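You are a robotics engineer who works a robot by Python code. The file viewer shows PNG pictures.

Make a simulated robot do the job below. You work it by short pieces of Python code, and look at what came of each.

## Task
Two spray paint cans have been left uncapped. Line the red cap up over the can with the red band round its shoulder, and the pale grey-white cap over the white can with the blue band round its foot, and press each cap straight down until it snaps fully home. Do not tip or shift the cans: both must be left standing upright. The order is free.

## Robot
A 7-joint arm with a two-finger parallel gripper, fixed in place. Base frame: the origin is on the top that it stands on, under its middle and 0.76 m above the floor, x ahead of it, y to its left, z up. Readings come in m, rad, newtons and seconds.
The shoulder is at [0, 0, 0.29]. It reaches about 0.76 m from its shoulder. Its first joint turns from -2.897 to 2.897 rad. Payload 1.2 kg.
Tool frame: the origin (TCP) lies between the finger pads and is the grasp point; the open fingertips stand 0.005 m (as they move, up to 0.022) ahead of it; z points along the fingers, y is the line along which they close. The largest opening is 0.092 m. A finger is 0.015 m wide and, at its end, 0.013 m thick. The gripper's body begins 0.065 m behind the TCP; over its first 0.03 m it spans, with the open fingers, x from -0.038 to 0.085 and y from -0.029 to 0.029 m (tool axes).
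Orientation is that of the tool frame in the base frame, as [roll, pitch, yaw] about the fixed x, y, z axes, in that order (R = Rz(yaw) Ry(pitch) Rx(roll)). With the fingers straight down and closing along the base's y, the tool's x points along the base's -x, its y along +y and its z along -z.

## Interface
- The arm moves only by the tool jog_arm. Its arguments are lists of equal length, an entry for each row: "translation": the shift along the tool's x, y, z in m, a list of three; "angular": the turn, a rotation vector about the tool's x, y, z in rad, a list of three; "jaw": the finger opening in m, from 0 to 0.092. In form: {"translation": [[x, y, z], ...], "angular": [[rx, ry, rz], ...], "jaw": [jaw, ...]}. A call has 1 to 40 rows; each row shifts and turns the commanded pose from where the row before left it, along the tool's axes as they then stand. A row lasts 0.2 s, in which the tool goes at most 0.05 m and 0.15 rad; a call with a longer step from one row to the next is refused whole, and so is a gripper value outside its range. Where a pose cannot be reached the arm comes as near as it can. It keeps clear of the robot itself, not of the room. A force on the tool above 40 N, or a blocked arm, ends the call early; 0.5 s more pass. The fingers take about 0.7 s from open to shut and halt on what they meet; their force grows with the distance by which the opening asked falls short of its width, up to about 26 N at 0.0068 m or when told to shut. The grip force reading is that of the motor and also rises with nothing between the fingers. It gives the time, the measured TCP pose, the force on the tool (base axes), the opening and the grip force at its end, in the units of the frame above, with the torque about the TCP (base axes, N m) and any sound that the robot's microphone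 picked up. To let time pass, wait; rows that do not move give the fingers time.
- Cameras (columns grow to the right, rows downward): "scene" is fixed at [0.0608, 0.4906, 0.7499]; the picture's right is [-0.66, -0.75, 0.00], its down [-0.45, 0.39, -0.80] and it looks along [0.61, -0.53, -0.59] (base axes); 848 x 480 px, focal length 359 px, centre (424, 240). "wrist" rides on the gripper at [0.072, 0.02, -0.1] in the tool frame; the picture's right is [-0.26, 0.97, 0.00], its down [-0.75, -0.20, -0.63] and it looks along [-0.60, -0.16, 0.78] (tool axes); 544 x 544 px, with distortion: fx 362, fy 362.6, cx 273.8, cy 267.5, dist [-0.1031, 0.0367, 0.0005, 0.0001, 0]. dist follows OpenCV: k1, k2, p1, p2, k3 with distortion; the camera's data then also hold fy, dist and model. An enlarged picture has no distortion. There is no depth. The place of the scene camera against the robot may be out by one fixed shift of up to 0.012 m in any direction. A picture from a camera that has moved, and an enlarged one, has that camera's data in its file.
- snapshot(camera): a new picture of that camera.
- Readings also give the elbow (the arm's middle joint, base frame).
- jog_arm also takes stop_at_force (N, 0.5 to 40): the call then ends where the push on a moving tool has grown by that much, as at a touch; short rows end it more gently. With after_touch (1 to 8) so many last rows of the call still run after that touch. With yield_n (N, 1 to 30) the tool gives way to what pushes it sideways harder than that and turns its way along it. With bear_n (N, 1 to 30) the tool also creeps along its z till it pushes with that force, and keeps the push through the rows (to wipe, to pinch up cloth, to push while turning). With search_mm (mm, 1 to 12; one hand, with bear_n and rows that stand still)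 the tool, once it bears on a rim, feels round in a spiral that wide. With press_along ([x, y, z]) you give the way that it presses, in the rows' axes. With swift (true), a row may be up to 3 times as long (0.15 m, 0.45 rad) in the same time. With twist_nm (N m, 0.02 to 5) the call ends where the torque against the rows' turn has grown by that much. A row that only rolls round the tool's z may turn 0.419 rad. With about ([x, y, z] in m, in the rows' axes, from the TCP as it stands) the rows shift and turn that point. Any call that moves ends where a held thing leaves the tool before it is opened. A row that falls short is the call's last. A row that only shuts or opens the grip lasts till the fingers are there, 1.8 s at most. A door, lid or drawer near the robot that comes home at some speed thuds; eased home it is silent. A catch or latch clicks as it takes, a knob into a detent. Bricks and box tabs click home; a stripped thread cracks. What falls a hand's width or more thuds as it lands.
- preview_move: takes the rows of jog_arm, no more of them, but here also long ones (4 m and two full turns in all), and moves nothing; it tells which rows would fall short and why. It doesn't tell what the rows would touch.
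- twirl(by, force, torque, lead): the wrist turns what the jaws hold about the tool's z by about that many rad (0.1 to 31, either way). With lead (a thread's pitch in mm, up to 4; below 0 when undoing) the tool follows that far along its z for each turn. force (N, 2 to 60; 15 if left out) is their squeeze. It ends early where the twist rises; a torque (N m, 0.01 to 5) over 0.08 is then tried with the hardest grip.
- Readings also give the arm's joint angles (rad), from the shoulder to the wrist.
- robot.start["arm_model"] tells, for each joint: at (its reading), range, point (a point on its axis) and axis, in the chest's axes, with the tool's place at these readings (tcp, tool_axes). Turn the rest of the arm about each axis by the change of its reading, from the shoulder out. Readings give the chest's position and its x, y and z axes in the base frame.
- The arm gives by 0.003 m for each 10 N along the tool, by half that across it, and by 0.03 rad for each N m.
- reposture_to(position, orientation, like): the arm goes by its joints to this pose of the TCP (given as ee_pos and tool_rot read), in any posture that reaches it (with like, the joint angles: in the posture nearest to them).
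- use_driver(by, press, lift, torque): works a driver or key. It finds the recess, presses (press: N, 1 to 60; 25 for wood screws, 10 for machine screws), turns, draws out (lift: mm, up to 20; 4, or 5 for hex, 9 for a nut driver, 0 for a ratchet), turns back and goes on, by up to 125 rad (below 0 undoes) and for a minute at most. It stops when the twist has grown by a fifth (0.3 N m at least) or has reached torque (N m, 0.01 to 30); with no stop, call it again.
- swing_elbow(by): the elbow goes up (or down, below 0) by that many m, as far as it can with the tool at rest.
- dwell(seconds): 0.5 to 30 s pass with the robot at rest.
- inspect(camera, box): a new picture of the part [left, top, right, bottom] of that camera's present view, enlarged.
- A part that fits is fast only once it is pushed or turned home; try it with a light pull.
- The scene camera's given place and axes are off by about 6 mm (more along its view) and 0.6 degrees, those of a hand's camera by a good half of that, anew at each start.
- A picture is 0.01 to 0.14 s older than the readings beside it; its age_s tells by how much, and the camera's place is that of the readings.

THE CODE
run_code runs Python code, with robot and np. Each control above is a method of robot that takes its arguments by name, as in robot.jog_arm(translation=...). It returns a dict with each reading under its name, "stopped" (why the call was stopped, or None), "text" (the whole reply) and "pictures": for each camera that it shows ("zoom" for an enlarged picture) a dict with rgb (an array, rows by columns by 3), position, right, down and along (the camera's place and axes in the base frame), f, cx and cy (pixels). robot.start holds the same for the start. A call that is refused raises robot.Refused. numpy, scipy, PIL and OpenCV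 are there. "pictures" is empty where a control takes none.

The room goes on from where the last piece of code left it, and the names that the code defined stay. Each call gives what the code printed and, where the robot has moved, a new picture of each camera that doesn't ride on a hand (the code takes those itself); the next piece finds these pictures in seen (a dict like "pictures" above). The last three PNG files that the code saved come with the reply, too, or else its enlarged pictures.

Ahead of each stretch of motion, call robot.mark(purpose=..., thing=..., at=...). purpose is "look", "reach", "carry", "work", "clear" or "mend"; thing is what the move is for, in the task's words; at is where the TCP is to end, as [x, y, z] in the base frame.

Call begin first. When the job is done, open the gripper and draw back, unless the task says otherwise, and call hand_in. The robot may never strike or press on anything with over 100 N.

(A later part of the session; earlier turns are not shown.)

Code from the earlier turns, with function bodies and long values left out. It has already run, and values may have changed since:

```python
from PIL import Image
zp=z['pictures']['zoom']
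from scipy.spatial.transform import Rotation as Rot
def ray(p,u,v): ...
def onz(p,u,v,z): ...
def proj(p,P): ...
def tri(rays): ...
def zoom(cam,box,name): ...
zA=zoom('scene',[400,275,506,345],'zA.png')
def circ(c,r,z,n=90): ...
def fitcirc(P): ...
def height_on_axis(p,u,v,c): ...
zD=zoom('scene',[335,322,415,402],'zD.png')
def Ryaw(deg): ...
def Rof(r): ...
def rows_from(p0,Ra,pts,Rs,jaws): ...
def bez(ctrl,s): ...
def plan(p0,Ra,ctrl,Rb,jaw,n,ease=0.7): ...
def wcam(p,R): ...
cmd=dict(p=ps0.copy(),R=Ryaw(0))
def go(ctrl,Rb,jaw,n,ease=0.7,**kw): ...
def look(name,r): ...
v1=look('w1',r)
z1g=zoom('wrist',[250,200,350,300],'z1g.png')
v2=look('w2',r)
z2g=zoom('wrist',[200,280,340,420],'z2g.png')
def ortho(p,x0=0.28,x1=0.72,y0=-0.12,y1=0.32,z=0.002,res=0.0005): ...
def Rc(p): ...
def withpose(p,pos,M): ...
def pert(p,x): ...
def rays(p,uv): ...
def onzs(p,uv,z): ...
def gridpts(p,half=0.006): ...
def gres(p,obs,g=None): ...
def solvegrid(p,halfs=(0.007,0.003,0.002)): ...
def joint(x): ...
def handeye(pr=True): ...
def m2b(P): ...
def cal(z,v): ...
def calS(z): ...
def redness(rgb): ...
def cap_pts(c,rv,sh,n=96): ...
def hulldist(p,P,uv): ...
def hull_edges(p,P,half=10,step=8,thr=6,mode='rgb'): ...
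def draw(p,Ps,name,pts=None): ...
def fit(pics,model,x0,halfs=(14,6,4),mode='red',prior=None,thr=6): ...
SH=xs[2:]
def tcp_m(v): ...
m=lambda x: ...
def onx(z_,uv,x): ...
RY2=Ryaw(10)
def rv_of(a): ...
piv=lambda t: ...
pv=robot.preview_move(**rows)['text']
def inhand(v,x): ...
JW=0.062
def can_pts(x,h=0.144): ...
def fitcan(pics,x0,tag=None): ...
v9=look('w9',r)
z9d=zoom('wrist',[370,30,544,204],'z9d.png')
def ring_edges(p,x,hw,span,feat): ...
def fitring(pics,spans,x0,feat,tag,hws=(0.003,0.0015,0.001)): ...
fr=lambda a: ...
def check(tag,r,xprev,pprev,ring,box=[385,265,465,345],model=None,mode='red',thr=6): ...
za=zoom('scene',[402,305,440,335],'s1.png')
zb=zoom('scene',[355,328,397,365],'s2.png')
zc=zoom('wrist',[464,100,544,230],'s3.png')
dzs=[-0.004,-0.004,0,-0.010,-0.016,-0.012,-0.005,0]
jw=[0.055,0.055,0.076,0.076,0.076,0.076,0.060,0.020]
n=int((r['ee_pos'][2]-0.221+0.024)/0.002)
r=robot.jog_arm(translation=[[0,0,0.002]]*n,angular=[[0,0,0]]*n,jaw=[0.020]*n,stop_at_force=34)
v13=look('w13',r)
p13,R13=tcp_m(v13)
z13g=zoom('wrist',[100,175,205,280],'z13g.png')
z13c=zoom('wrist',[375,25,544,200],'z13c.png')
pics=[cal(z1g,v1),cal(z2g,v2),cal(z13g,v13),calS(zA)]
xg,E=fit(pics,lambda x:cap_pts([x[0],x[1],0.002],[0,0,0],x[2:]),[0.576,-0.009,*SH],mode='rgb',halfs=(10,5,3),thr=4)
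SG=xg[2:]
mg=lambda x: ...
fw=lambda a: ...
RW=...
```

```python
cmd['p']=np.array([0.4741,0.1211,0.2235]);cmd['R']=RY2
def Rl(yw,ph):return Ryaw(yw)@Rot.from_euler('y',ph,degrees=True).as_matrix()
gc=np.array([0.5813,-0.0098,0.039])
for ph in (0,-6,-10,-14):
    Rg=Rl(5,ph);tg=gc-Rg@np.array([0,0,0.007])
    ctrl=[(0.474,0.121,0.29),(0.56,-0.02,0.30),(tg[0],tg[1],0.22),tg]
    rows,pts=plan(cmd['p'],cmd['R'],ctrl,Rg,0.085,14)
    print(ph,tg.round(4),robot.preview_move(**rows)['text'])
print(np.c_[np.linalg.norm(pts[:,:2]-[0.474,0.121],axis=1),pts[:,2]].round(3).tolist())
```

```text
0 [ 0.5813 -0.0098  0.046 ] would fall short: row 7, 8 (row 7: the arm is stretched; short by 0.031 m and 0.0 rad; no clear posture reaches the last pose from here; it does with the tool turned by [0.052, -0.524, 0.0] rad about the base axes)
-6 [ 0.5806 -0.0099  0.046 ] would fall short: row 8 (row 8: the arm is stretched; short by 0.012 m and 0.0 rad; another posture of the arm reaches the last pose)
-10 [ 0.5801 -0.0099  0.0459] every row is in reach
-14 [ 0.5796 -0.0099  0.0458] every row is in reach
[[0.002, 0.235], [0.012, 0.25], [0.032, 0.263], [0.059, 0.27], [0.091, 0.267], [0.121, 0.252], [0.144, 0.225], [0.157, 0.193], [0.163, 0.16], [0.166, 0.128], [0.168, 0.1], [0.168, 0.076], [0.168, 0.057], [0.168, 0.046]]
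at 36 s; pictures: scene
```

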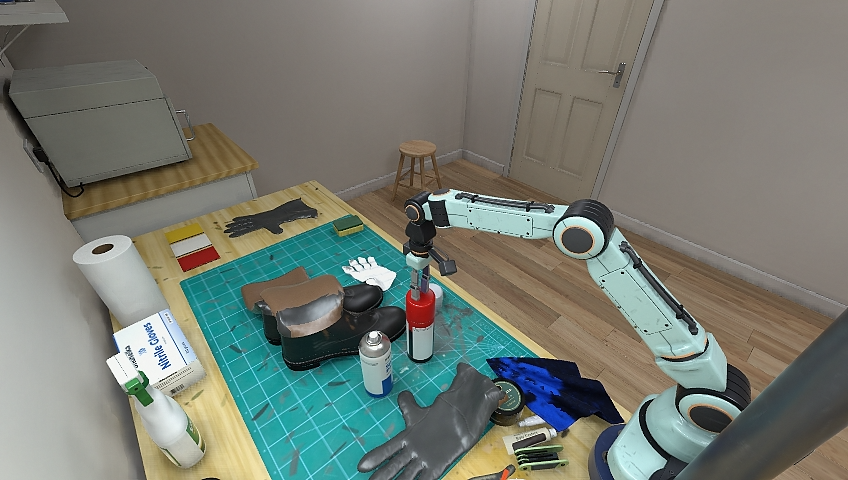

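```python
Rg=Rl(5,-13);tg=gc-Rg@np.array([0,0,0.007])
ctrl=[(0.474,0.121,0.29),(0.505,-0.03,0.29),(0.555,-0.012,0.18),tg]
rows,pts=plan(cmd['p'],cmd['R'],ctrl,Rg,0.084,14)
rows['jaw']=[0.02,0.02,0.035,0.05,0.07]+[0.084]*9
print(np.c_[np.linalg.norm(pts[:,:2]-[0.474,0.121],axis=1),pts].round(3).tolist())
fp=pts[:,:2]+[-0.005,0.062];d=np.linalg.norm(fp-[0.474,0.121],axis=1);assert (pts[d<0.06,2]>0.24).all()
pv=robot.preview_move(**rows)['text'];assert pv.startswith('every'),pv
robot.mark(purpose='reach',thing='pale grey-white cap',at=tg.round(4).tolist())
r=robot.jog_arm(**rows);cmd['p']=tg.copy();cmd['R']=Rg;print(r['text'])
v14=look('w14',r);z14a=zoom('scene',[385,245,485,335],'z14a.png');z14b=zoom('wrist',[130,80,420,370],'z14b.png')
v14['cal'],v14['obs']=solvegrid(v14['pic']);p14,R14=tcp_m(v14)
x14=np.array([xg[0],xg[1],0.002,0,0]);inhand(v14,x14)
x14,E=fit([cal(z14b,v14)],lambda x:mg([x[0],x[1],x[2],0,0]),x14[:3],mode='rgb',thr=4);x14=np.r_[x14,0,0];inhand(v14,x14)
print('grip point in tool',R14.T@(x14[:3]+[0,0,0.038]-p14)*1e3)
```

```text
[[0.002, 0.474, 0.119, 0.234], [0.011, 0.477, 0.111, 0.249], [0.03, 0.482, 0.092, 0.26], [0.057, 0.49, 0.067, 0.264], [0.086, 0.502, 0.04, 0.256], [0.112, 0.516, 0.018, 0.237], [0.131, 0.53, 0.003, 0.211], [0.144, 0.543, -0.006, 0.181], [0.153, 0.553, -0.01, 0.151], [0.159, 0.562, -0.011, 0.122], [0.163, 0.569, -0.011, 0.096], [0.165, 0.574, -0.011, 0.074], [0.167, 0.578, -0.01, 0.057], [0.168, 0.58, -0.01, 0.046]]
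Traceback (most recent call last):
  File "code34", line 7, in <module>
    fp=pts[:,:2]+[-0.005,0.062];d=np.linalg.norm(fp-[0.474,0.121],axis=1);assert (pts[d<0.06,2]>0.24).all()
                                                                                 ~~~~~~~~~~~~~~~~~~~~~~~~^^
AssertionError
at 36 s; pictures: none, as the robot has not moved
```

```python
assert (pts[d<0.06,2]>0.233).all()
pv=robot.preview_move(**rows)['text'];assert pv.startswith('every'),pv
robot.mark(purpose='reach',thing='pale grey-white cap',at=tg.round(4).tolist())
r=robot.jog_arm(**rows);cmd['p']=tg.copy();cmd['R']=Rg;print(r['text'])
v14=look('w14',r);z14a=zoom('scene',[385,245,485,335],'z14a.png');z14b=zoom('wrist',[130,80,420,370],'z14b.png')
v14['cal'],v14['obs']=solvegrid(v14['pic']);p14,R14=tcp_m(v14)
x14=np.array([xg[0],xg[1],0.002,0,0]);inhand(v14,x14)
x14,E=fit([cal(z14b,v14)],lambda x:mg([x[0],x[1],x[2],0,0]),x14[:3],mode='rgb',thr=4);x14=np.r_[x14,0,0];inhand(v14,x14)
print('grip point in tool',R14.T@(x14[:3]+[0,0,0.038]-p14)*1e3)
```

```text
t: 39.3
ee_pos: [0.5822, -0.0112, 0.0472]
tool_rot: [3.141, 0.227, -3.052]
ft_force: [0.6, 0.8, -0.3]
moment: [-0.02, 0.0, 0.0]
width: 0.0841
finger_force: 0.0
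joint angles: [0.035, 1.29, 0.016, 0.784, -0.019, 0.841, -0.106]
elbow: [0.2883, -0.0105, 0.3401]
joints allow a turn about the tool's z of: [4.014, -3.84]
chest position: [-0.0, 0.0003, 0.2907]
chest axes: [[1.0, 0.0, 0.0], [0.0, 1.0, 0.0], [0.0, 0.0, 1.0]]
w14 camt [ 0.074   0.02   -0.1005]
n 85 med mm 0.076 dpos mm [-2.17 -0.52 -2.14] drot mrad [ 0.9 -5.  -5.4]
tcp [ 0.5767 -0.009   0.0467] cap bottom in tool mm [10.09  0.35 43.58] axis [-2.261e-01 -7.000e-04 -9.741e-01] tilt deg 0.0
fit [576.68  -8.91   1.85] med px [np.float64(0.18)] [150]
tcp [ 0.5767 -0.009   0.0467] cap bottom in tool mm [10.16  0.11 43.72] axis [-2.261e-01 -7.000e-04 -9.741e-01] tilt deg 0.0
grip point in tool [1.57197915 0.0822612  6.70358774]
at 39 s; pictures: scene, w14.png, z14a.png, z14b.png
```

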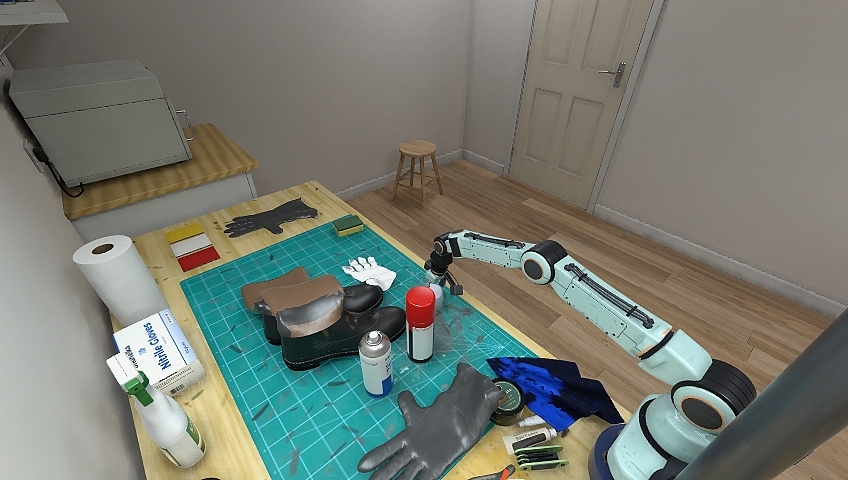

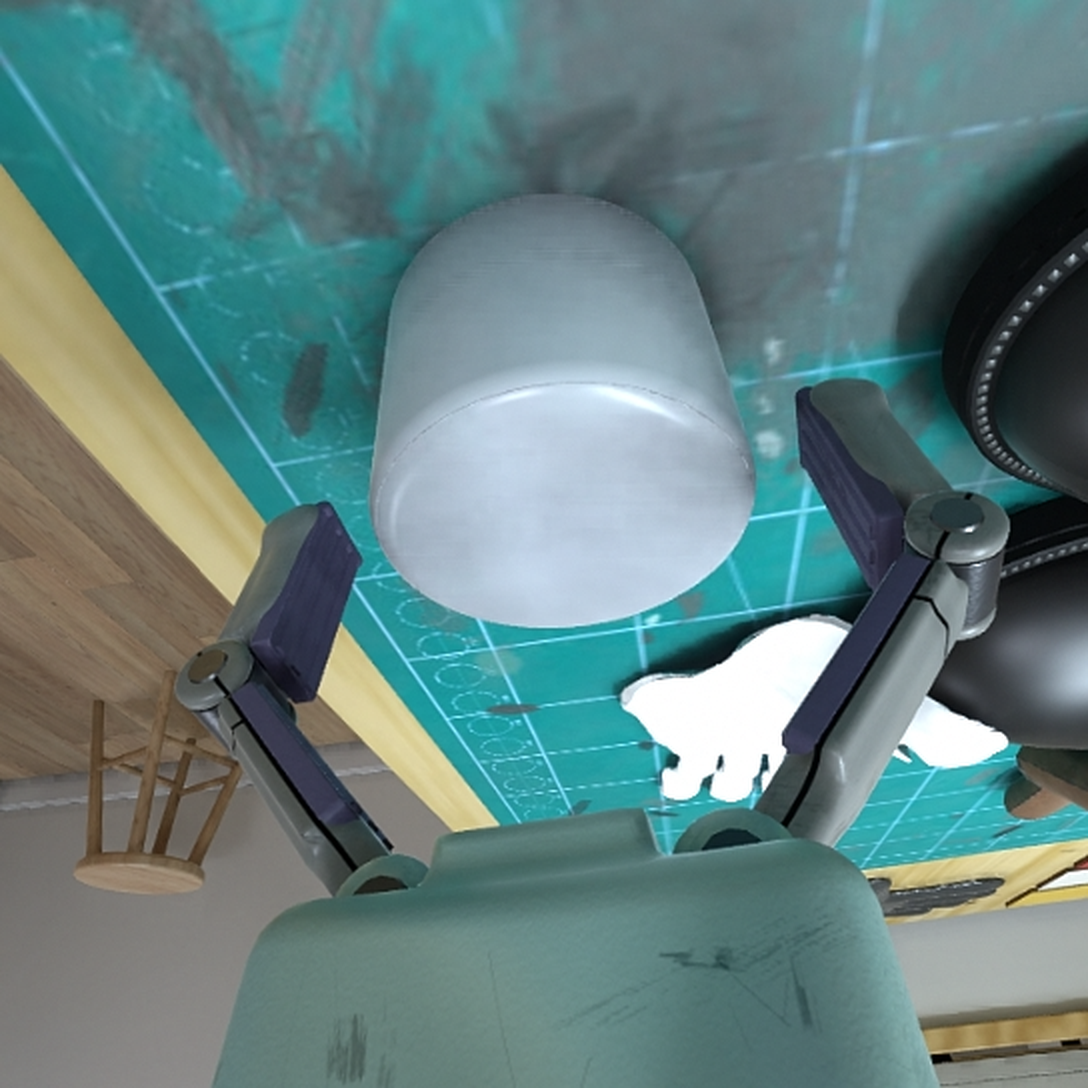

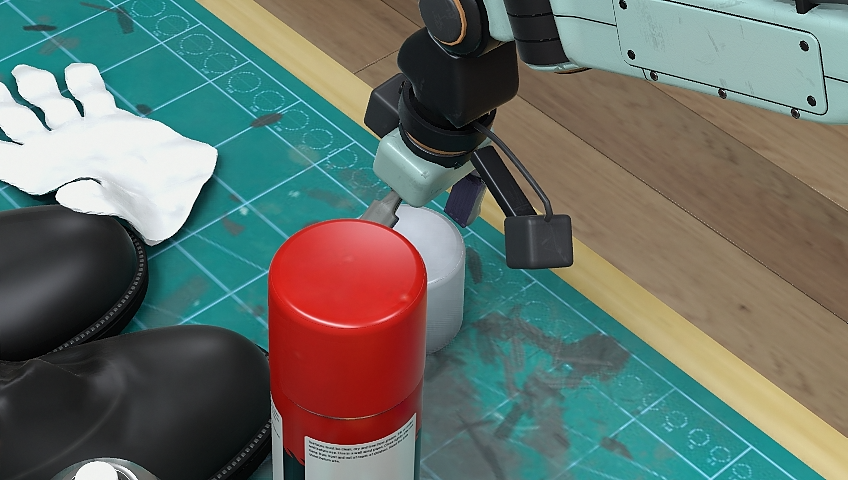

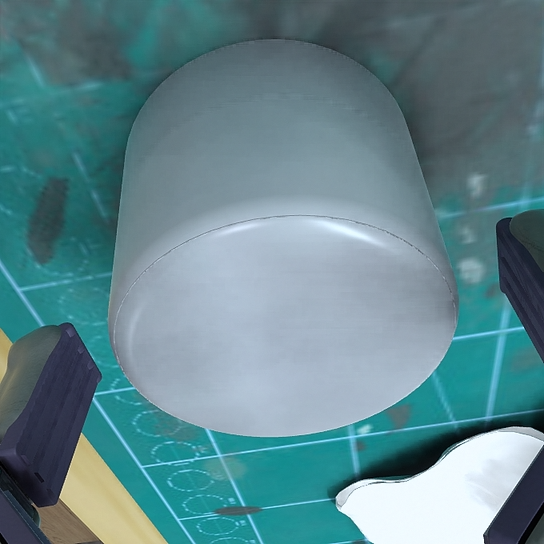

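```python
r=robot.jog_arm(translation=[[0.0016,0,0.0004],[0,0,0],[0,0,0]],angular=[[0,0,0]]*3,jaw=[0.076,0.069,JW]);print(r['width'],r['finger_force'])
cmd['p']=cmd['p']+Rg@np.array([0.0016,0,0.0004])
if r['width']<0.0657:
    robot.mark(purpose='carry',thing='pale grey-white cap',at=[0.468,0.248,0.238])
    r=go([cmd['p']+[0,0,0.04],cmd['p']+[-0.010,0,0.075]],Rg,JW,5)
v15=look('w15',r);z15a=zoom('scene',[385,235,485,325],'z15a.png');z15b=zoom('wrist',[130,80,420,370],'z15b.png')
v15['cal'],v15['obs']=solvegrid(v15['pic']);p15,R15=tcp_m(v15)
x15,E=fit([cal(z15b,v15),calS(z15a)],mg,np.r_[x14[:3]+p15-p14+[0.0012,0,0],0,0],mode='rgb',thr=4,halfs=(10,5,3));inhand(v15,x15)
```

```text
0.0654 12.9
t: 42.3
ee_pos: [0.5698, -0.0093, 0.1185]
tool_rot: [-3.141, 0.231, -3.052]
ft_force: [-0.2, -0.4, -0.9]
moment: [0.0, 0.0, -0.03]
width: 0.0654
finger_force: 12.0
joint angles: [0.035, 1.077, 0.017, 0.948, -0.019, 0.888, -0.103]
elbow: [0.2678, -0.0089, 0.4023]
joints allow a turn about the tool's z of: [4.363, -4.189]
chest position: [-0.0, 0.0003, 0.2907]
chest axes: [[1.0, 0.0, 0.0], [0.0, 1.0, 0.0], [0.0, 0.0, 1.0]]
stopped None cmd [ 0.5683 -0.0101  0.1201] pics []
w15 camt [ 0.0729  0.0181 -0.1011]
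n 67 med mm 0.065 dpos mm [-2.48  0.72 -2.48] drot mrad [-0.4 -7.2 -5.5]
fit [ 5.6679e+02 -8.0600e+00  7.4380e+01 -5.8500e+00 -3.0000e-02] med px [np.float64(0.21), np.float64(0.83)] [146, 41]
tcp [ 0.565  -0.0076  0.1185] cap bottom in tool mm [ 8.46 -0.62 43.3 ] axis [-0.2304  0.005  -0.9731] tilt deg 0.34
at 42 s; pictures: scene, w15.png, z15a.png, z15b.png
```

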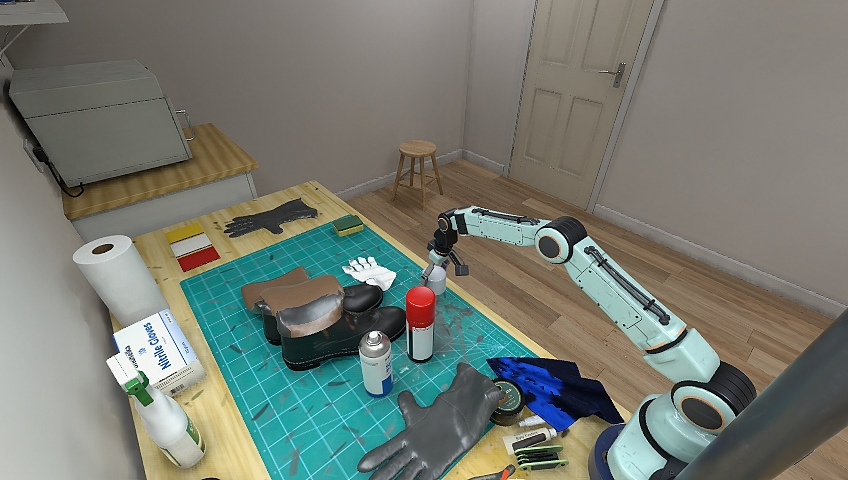

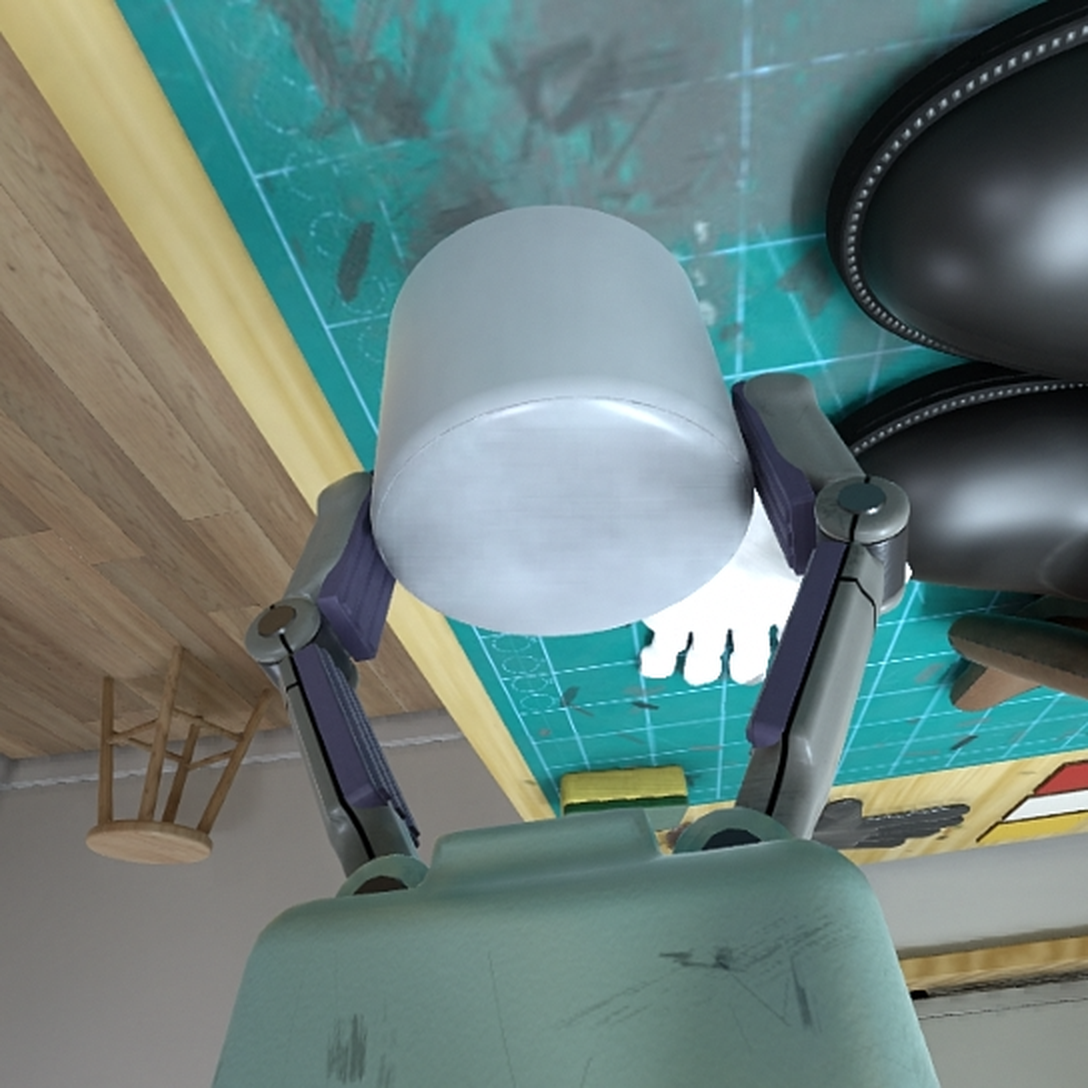

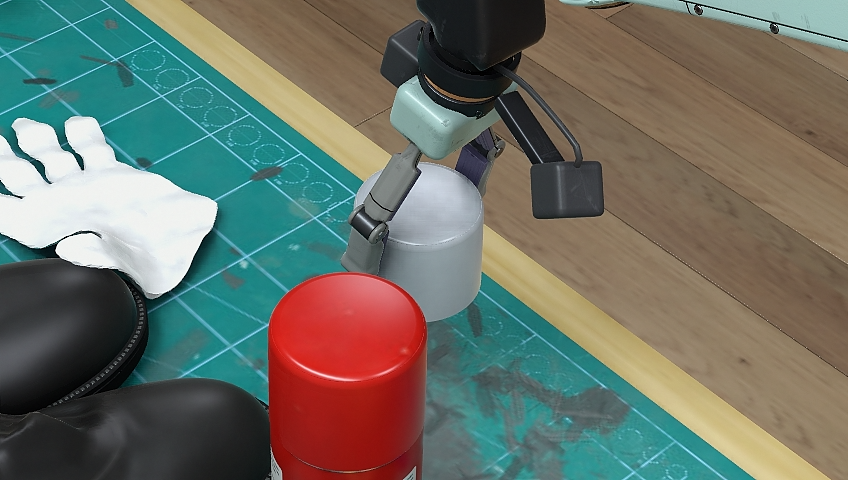

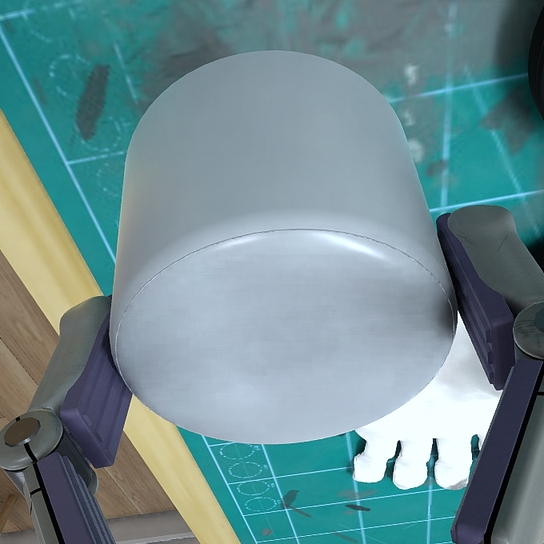

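```python
Rw=Rl(20,-13);hv=np.array([0.4672,0.2485,0.236])
ctrl=[(0.545,-0.012,0.30),(0.51,0.0,0.31),(0.467,0.23,0.31),hv]
rows,pts=plan(cmd['p'],cmd['R'],ctrl,Rw,JW,16)
d=np.linalg.norm(pts[:,:2]-[0.474,0.121],axis=1);print(np.c_[d,pts[:,2]-0.044].round(3).tolist())
assert (pts[d<0.10,2]-0.044>0.215).all()
pv=robot.preview_move(**rows)['text'];assert pv.startswith('every'),pv
robot.mark(purpose='carry',thing='pale grey-white cap',at=hv.tolist())
r=go(ctrl,Rw,JW,16)
def check2(tag,r,vprev,xprev,ring,box):
    v=look('w'+tag,r)
    za=zoom('scene',box,f'z{tag}a.png');zb=zoom('wrist',[120,10,440,330],f'z{tag}b.png')
    v['cal'],v['obs']=solvegrid(v['pic']);p,R=tcp_m(v);v['za'],v['zb']=za,zb
    pp,Rq=tcp_m(vprev)
    x,E=fit([cal(zb,v),calS(za)],mg,np.r_[p+R@Rq.T@(xprev[:3]-pp),0,0],halfs=(8,4,3),mode='rgb',thr=4);inhand(v,x)
    print('offset can-cap mm',((ring[:2]-x[:2])*1e3).round(2),'dz mm',((x[2]-ring[3])*1e3).round(2))
    return v,x
v16,x16=check2('16',r,v15,x15,RW,[335,285,415,365])
```

```text
[[0.161, 0.087], [0.159, 0.104], [0.157, 0.127], [0.153, 0.153], [0.144, 0.182], [0.129, 0.211], [0.103, 0.233], [0.07, 0.245], [0.037, 0.25], [0.019, 0.249], [0.041, 0.245], [0.069, 0.237], [0.093, 0.227], [0.112, 0.215], [0.123, 0.202], [0.128, 0.192]]
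t: 46.0
ee_pos: [0.4679, 0.2492, 0.2351]
tool_rot: [-3.141, 0.232, -2.792]
ft_force: [0.5, -0.7, -1.0]
moment: [-0.01, -0.04, 0.02]
width: 0.0654
finger_force: 12.4
joint angles: [-0.489, 0.754, 0.056, 1.129, 0.157, 1.025, 0.033]
elbow: [0.1933, 0.1044, 0.4808]
joints allow a turn about the tool's z of: [3.84, -4.189]
chest position: [-0.0, 0.0003, 0.2907]
chest axes: [[1.0, 0.0, 0.0], [0.0, 1.0, 0.0], [0.0, 0.0, 1.0]]
stopped None cmd [0.4672 0.2485 0.236 ] pics []
w16 camt [ 0.0727  0.0178 -0.1002]
n 206 med mm 0.055 dpos mm [-3.3   0.76 -0.07] drot mrad [ 1.8 -4.3 -6.3]
fit [464.46 249.71 192.44  -8.1    0.53] med px [np.float64(0.2), np.float64(0.14)] [130, 82]
tcp [0.4626 0.2498 0.2366] cap bottom in tool mm [ 8.49 -0.59 43.33] axis [-0.2325  0.0044 -0.9726] tilt deg 0.47
offset can-cap mm [ 0.01 -0.39] dz mm 45.78
at 46 s; pictures: scene, w16.png, z16a.png, z16b.png
```

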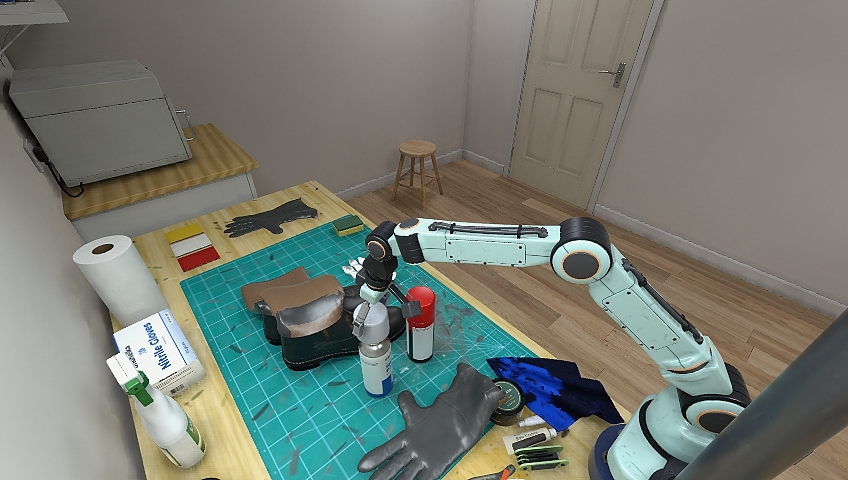

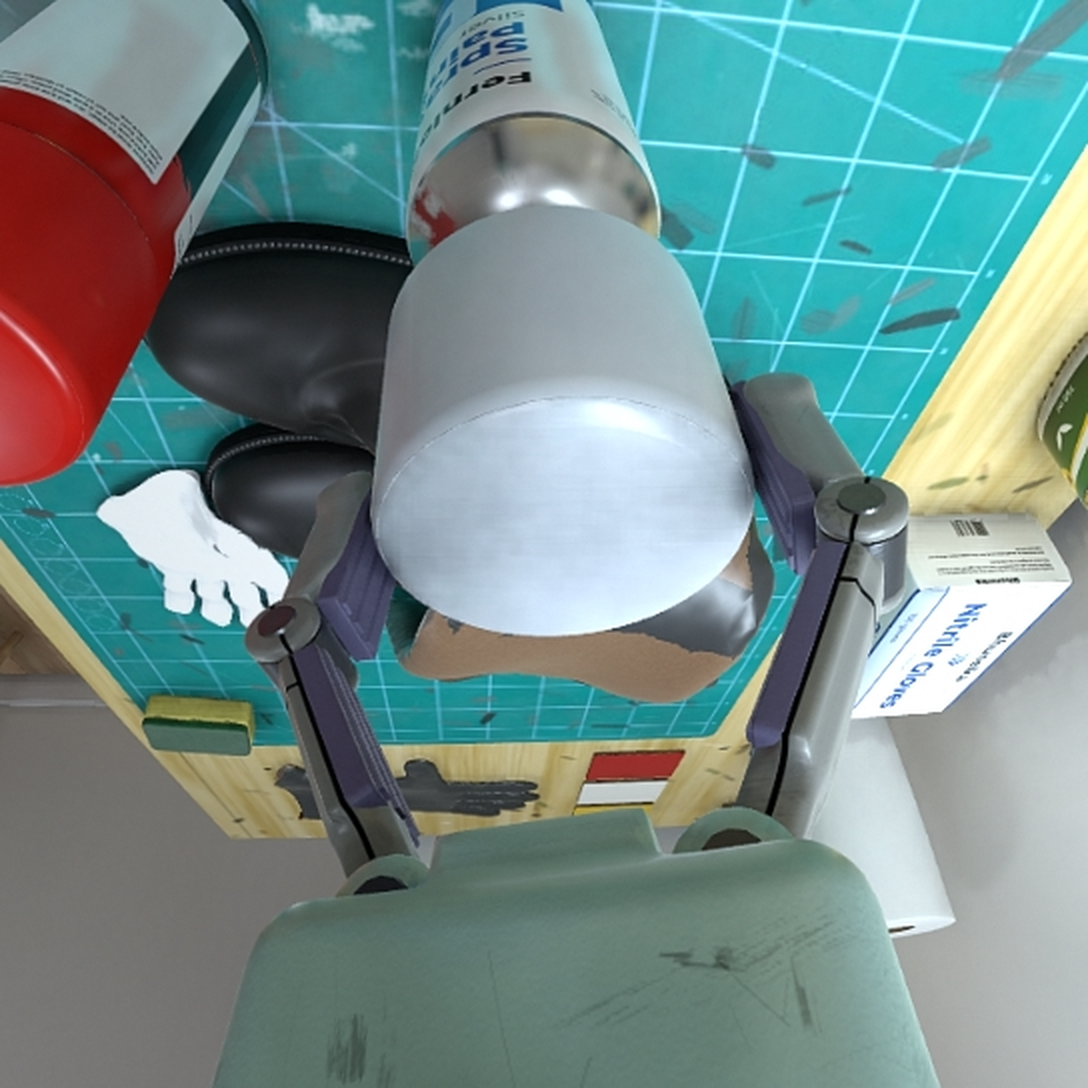

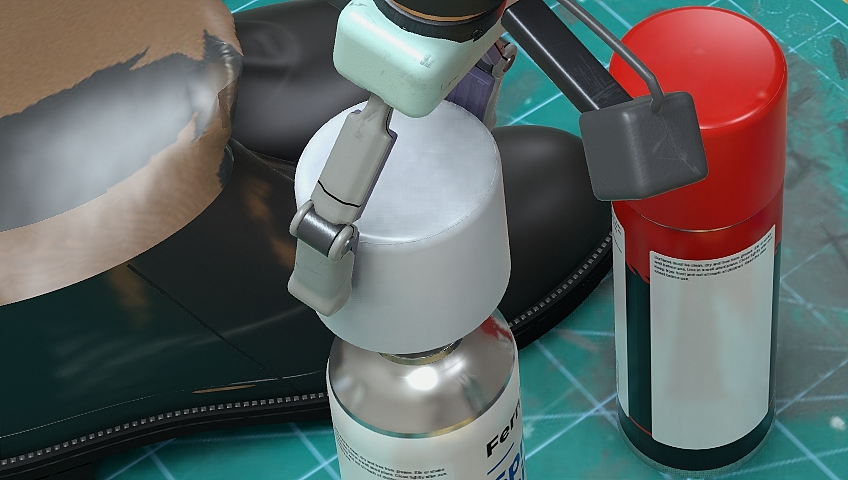

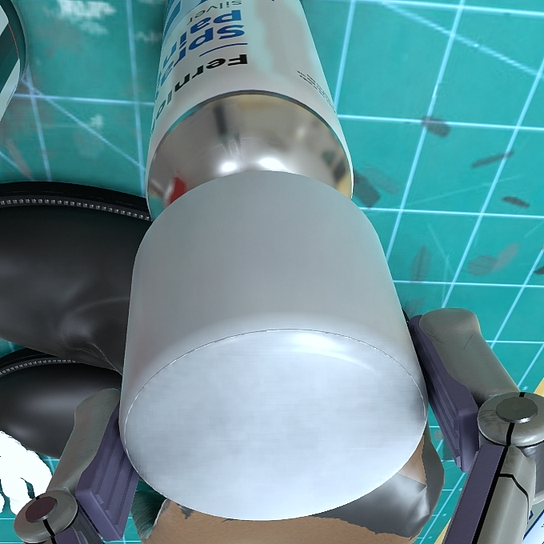

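```python
RW2=fitring([cal(v16['zb'],v16),calS(v16['za'])],[(-65,65),(-75,75)],RW,fw,'rw',hws=(0.001,0.0007))
off=(RW2[:2]+RW[:2])/2-x16[:2];print(off);assert np.linalg.norm(off)<0.0012
Rw2=Rot.from_rotvec([0.006,0,0]).as_matrix()@Rw
base=cmd['p']+[off[0],off[1]-0.00026,0]
dz=np.cumsum([0.003]+[0.005]*6+[0.003,0.002]+[0.0015]*8)
pts=[base-[0,0,d] for d in dz]
rows=rows_from(cmd['p'],Rw,pts,[Rw2]*len(pts),[JW]*len(pts))
robot.mark(purpose='carry',thing='pale grey-white cap',at=(base-[0,0,0.042]).round(4).tolist())
r=robot.jog_arm(**rows,stop_at_force=4);print(r['text'])
cmd['p']=np.r_[base[:2],r['ee_pos'][2]];cmd['R']=Rw2
v17,x17=check2('17',r,v16,x16,RW,[335,295,415,375])
```

```text
ring [464.18 249.31  31.14 146.97] [(87, 0.05), (100, 0.05)]
[-0.00013672 -0.00039385]
t: 49.4
ee_pos: [0.4684, 0.2479, 0.1936]
tool_rot: [3.133, 0.235, -2.796]
ft_force: [0.0, -0.3, 0.9]
moment: [-0.03, 0.0, -0.02]
width: 0.0654
finger_force: 12.8
joint angles: [-0.466, 0.792, 0.08, 1.218, 0.14, 0.894, 0.049]
elbow: [0.2006, 0.1048, 0.472]
joints allow a turn about the tool's z of: [3.84, -4.189]
chest position: [-0.0, 0.0003, 0.2907]
chest axes: [[1.0, 0.0, 0.0], [0.0, 1.0, 0.0], [0.0, 0.0, 1.0]]
stopped in row 14: the force on the tool changed by as much as was asked; the commanded pose now lies on the row's line, as far along as the tool got
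w17 camt [ 0.0727  0.0199 -0.1   ]
n 210 med mm 0.046 dpos mm [-3.16 -1.3  -0.15] drot mrad [ 2.9 -6.  -5.5]
fit [464.03 249.14 150.81   2.49   5.1 ] med px [np.float64(0.3), np.float64(0.23)] [131, 64]
tcp [0.4626 0.2488 0.1948] cap bottom in tool mm [ 8.79 -0.55 43.15] axis [-0.2368  0.0045 -0.9716] tilt deg 0.33
offset can-cap mm [0.43 0.18] dz mm 4.16
at 49 s; pictures: scene, w17.png, z17a.png, z17b.png
```

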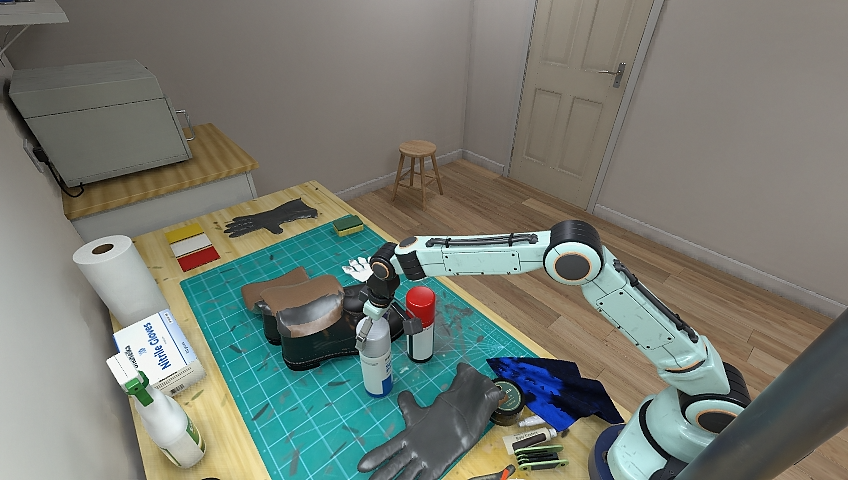

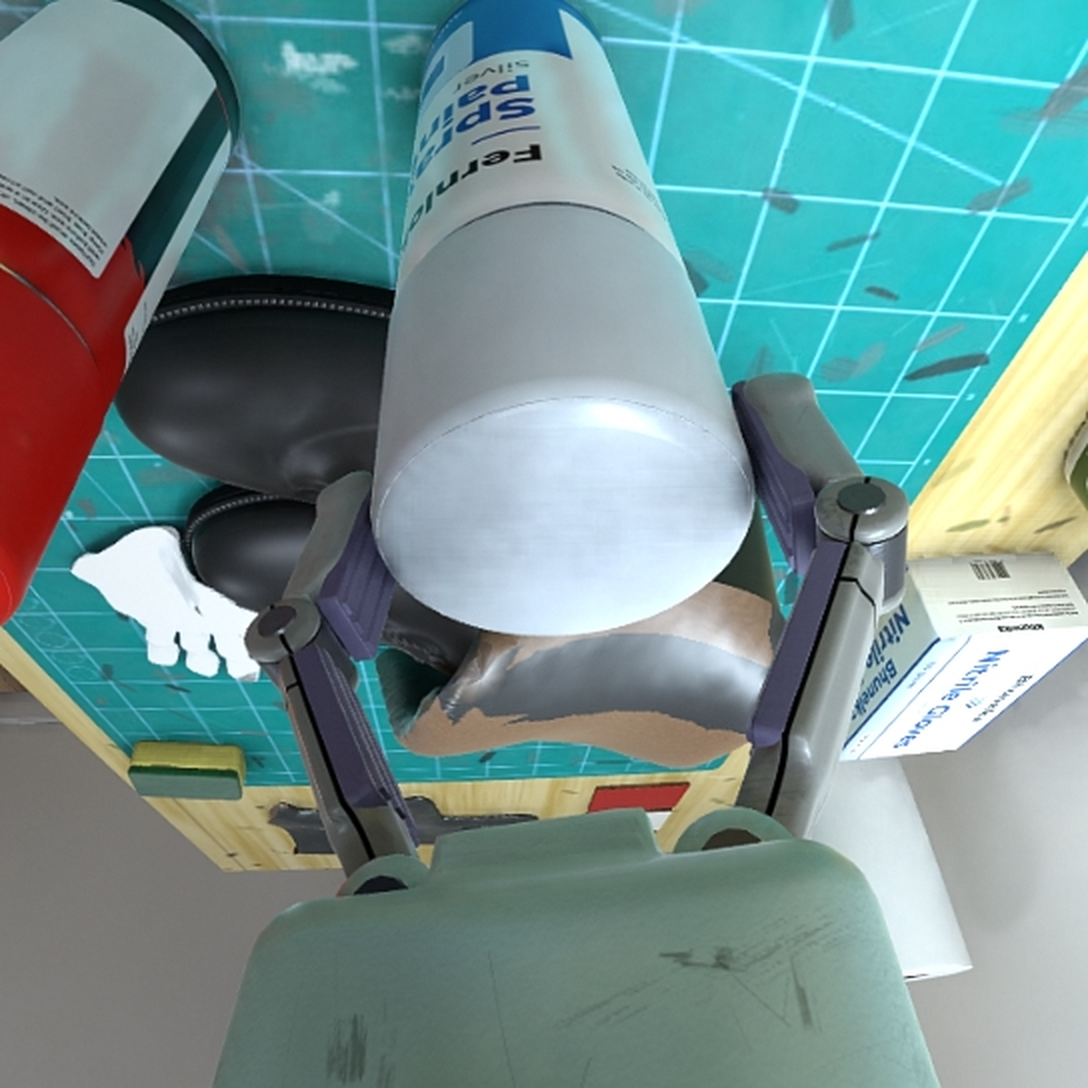

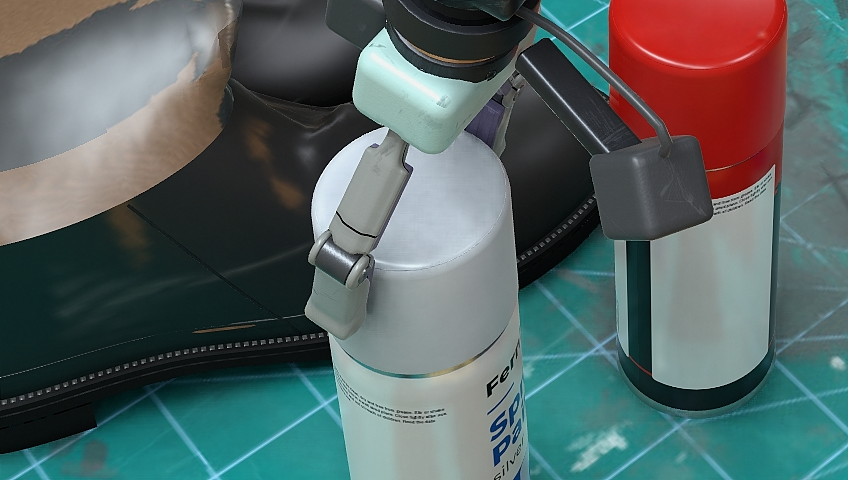

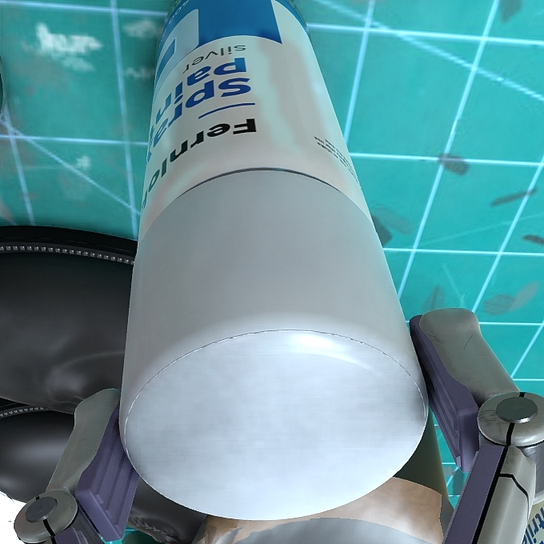

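```python
robot.mark(purpose='work',thing='pale grey-white cap',at=(cmd['p']-[0,0,0.004]).round(4).tolist())
n=10;out=np.array([np.cos(np.radians(20)),np.sin(np.radians(20)),0])
pts=[cmd['p']+out*0.0006*min(1,i/6)-[0,0,0.0015*i] for i in range(1,n+1)]
rows=rows_from(cmd['p'],Rw2,pts,[Rw2]*n,[JW]+[0.055]*(n-1))
r=robot.jog_arm(**rows,stop_at_force=34);print(r['text'])
pressed=r
v18=look('w18',r)
za=zoom('scene',[335,295,415,375],'z18a.png');zb=zoom('wrist',[120,10,440,330],'z18b.png')
v18['cal'],v18['obs']=solvegrid(v18['pic'])
x18,E=fit([cal(zb,v18),calS(za)],mg,x17,halfs=(8,4,3),mode='rgb',thr=4);inhand(v18,x18)
print('offset can-cap mm',((RW[:2]-x18[:2])*1e3).round(2),'dz mm',((x18[2]-RW[3])*1e3).round(2))
```

```text
t: 51.7
ee_pos: [0.4699, 0.2497, 0.1868]
tool_rot: [3.131, 0.242, -2.788]
ft_force: [-2.5, 0.2, 14.5]
moment: [-0.01, 0.0, 0.14]
width: 0.0654
finger_force: 25.4
joint angles: [-0.464, 0.805, 0.082, 1.223, 0.136, 0.869, 0.047]
elbow: [0.2047, 0.1069, 0.4661]
joints allow a turn about the tool's z of: [3.84, -4.014]
chest position: [-0.0001, 0.0003, 0.2907]
chest axes: [[1.0, 0.0, 0.0003], [0.0, 1.0, 0.0001], [-0.0003, -0.0001, 1.0]]
heard: snap
w18 camt [ 0.0733  0.0182 -0.1009]
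n 203 med mm 0.058 dpos mm [-3.43  0.18 -0.78] drot mrad [ 2.4 -6.9 -3.8]
fit [464.4  249.89 149.51  -0.88   1.02] med px [np.float64(0.18), np.float64(0.35)] [130, 78]
tcp [0.4637 0.2501 0.1882] cap bottom in tool mm [ 8.67 -0.79 37.66] axis [-0.2413  0.0104 -0.9704] tilt deg 0.08
offset can-cap mm [ 0.06 -0.57] dz mm 2.85
at 52 s; pictures: scene, w18.png, z18a.png, z18b.png
```

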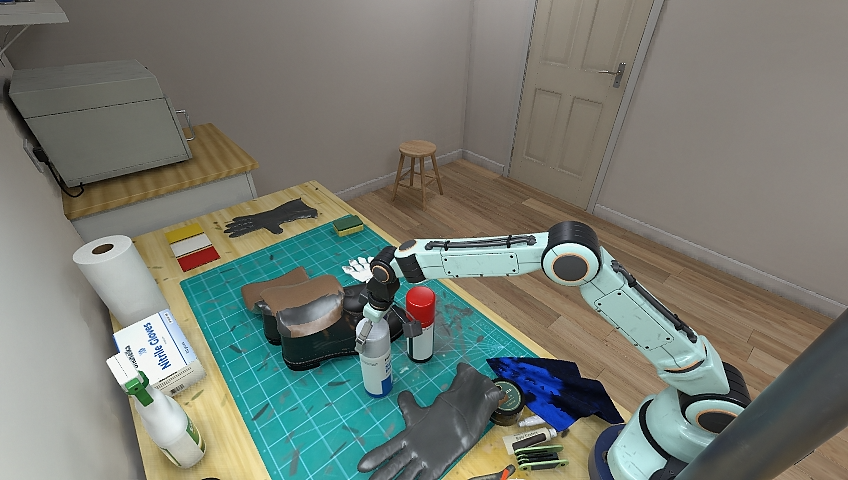

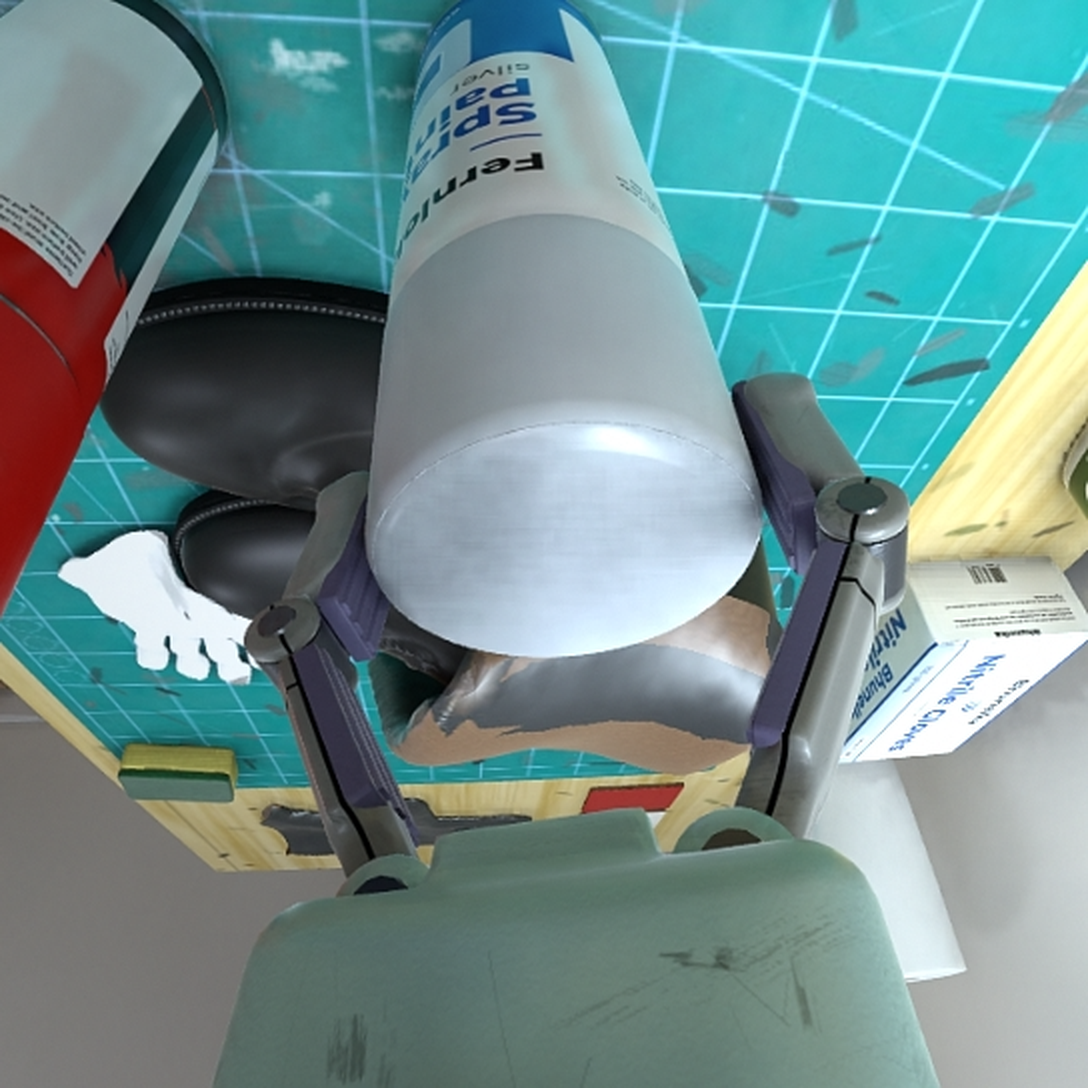

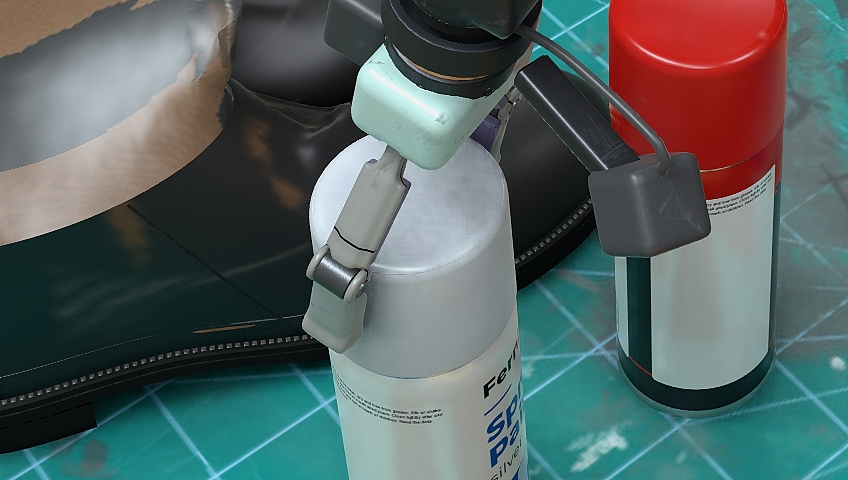

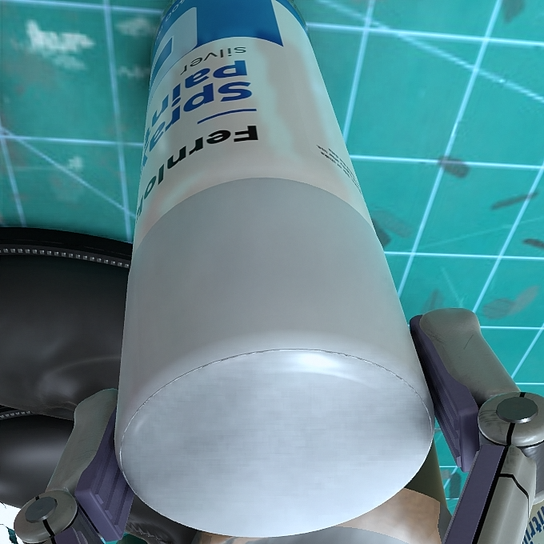

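```python
cmd['p']=pts[-1].copy()
end=np.array([0.42,0.22,0.34])
robot.mark(purpose='clear',thing='pale grey-white cap',at=end.tolist())
p1=cmd['p']+[0,0,0.005]
r0=rows_from(cmd['p'],Rw2,[p1,p1],[Rw2]*2,[0.055,0.084])
r1,pp=plan(p1,Rw2,[p1+[0,0,0.08],p1+[0,0,0.12],end],Rw2,0.092,8)
rows={k:r0[k]+r1[k] for k in r0}
pv=robot.preview_move(**rows)['text'];assert pv.startswith('every'),pv
r=robot.jog_arm(**rows);print(r['text'])
v19=look('w19',r)
za=zoom('scene',[335,275,465,405],'z19a.png')
zf=zoom('scene',[340,260,510,410],'z19f.png')
Image.fromarray(((zf['rgb'].astype(int)+zp['rgb'])//2).astype(np.uint8)).save('z19f.png')
v19['cal'],v19['obs']=solvegrid(v19['pic'])
xf,E=fit([v19['cal'],calS(za)],mg,x18,halfs=(4,3),mode='rgb',thr=4)
```

```text
t: 54.6
ee_pos: [0.4212, 0.2206, 0.339]
tool_rot: [3.135, 0.233, -2.79]
ft_force: [-0.4, -0.2, -0.2]
moment: [0.03, 0.03, -0.02]
width: 0.0918
finger_force: 0.0
joint angles: [-0.478, 0.478, 0.051, 1.216, 0.157, 1.213, 0.012]
elbow: [0.1437, 0.0719, 0.5336]
joints allow a turn about the tool's z of: [3.84, -4.189]
chest position: [-0.0, 0.0003, 0.2907]
chest axes: [[1.0, 0.0, 0.0], [0.0, 1.0, 0.0], [0.0, 0.0, 1.0]]
w19 camt [ 0.0715  0.0173 -0.1014]
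n 344 med mm 0.098 dpos mm [-3.91  0.41 -1.74] drot mrad [ 3.3 -8.8 -5.6]
fit [464.31 249.97 149.22  -2.92   7.  ] med px [np.float64(0.16), np.float64(0.29)] [41, 57]
at 55 s; pictures: scene, w19.png, z19a.png, z19f.png
```

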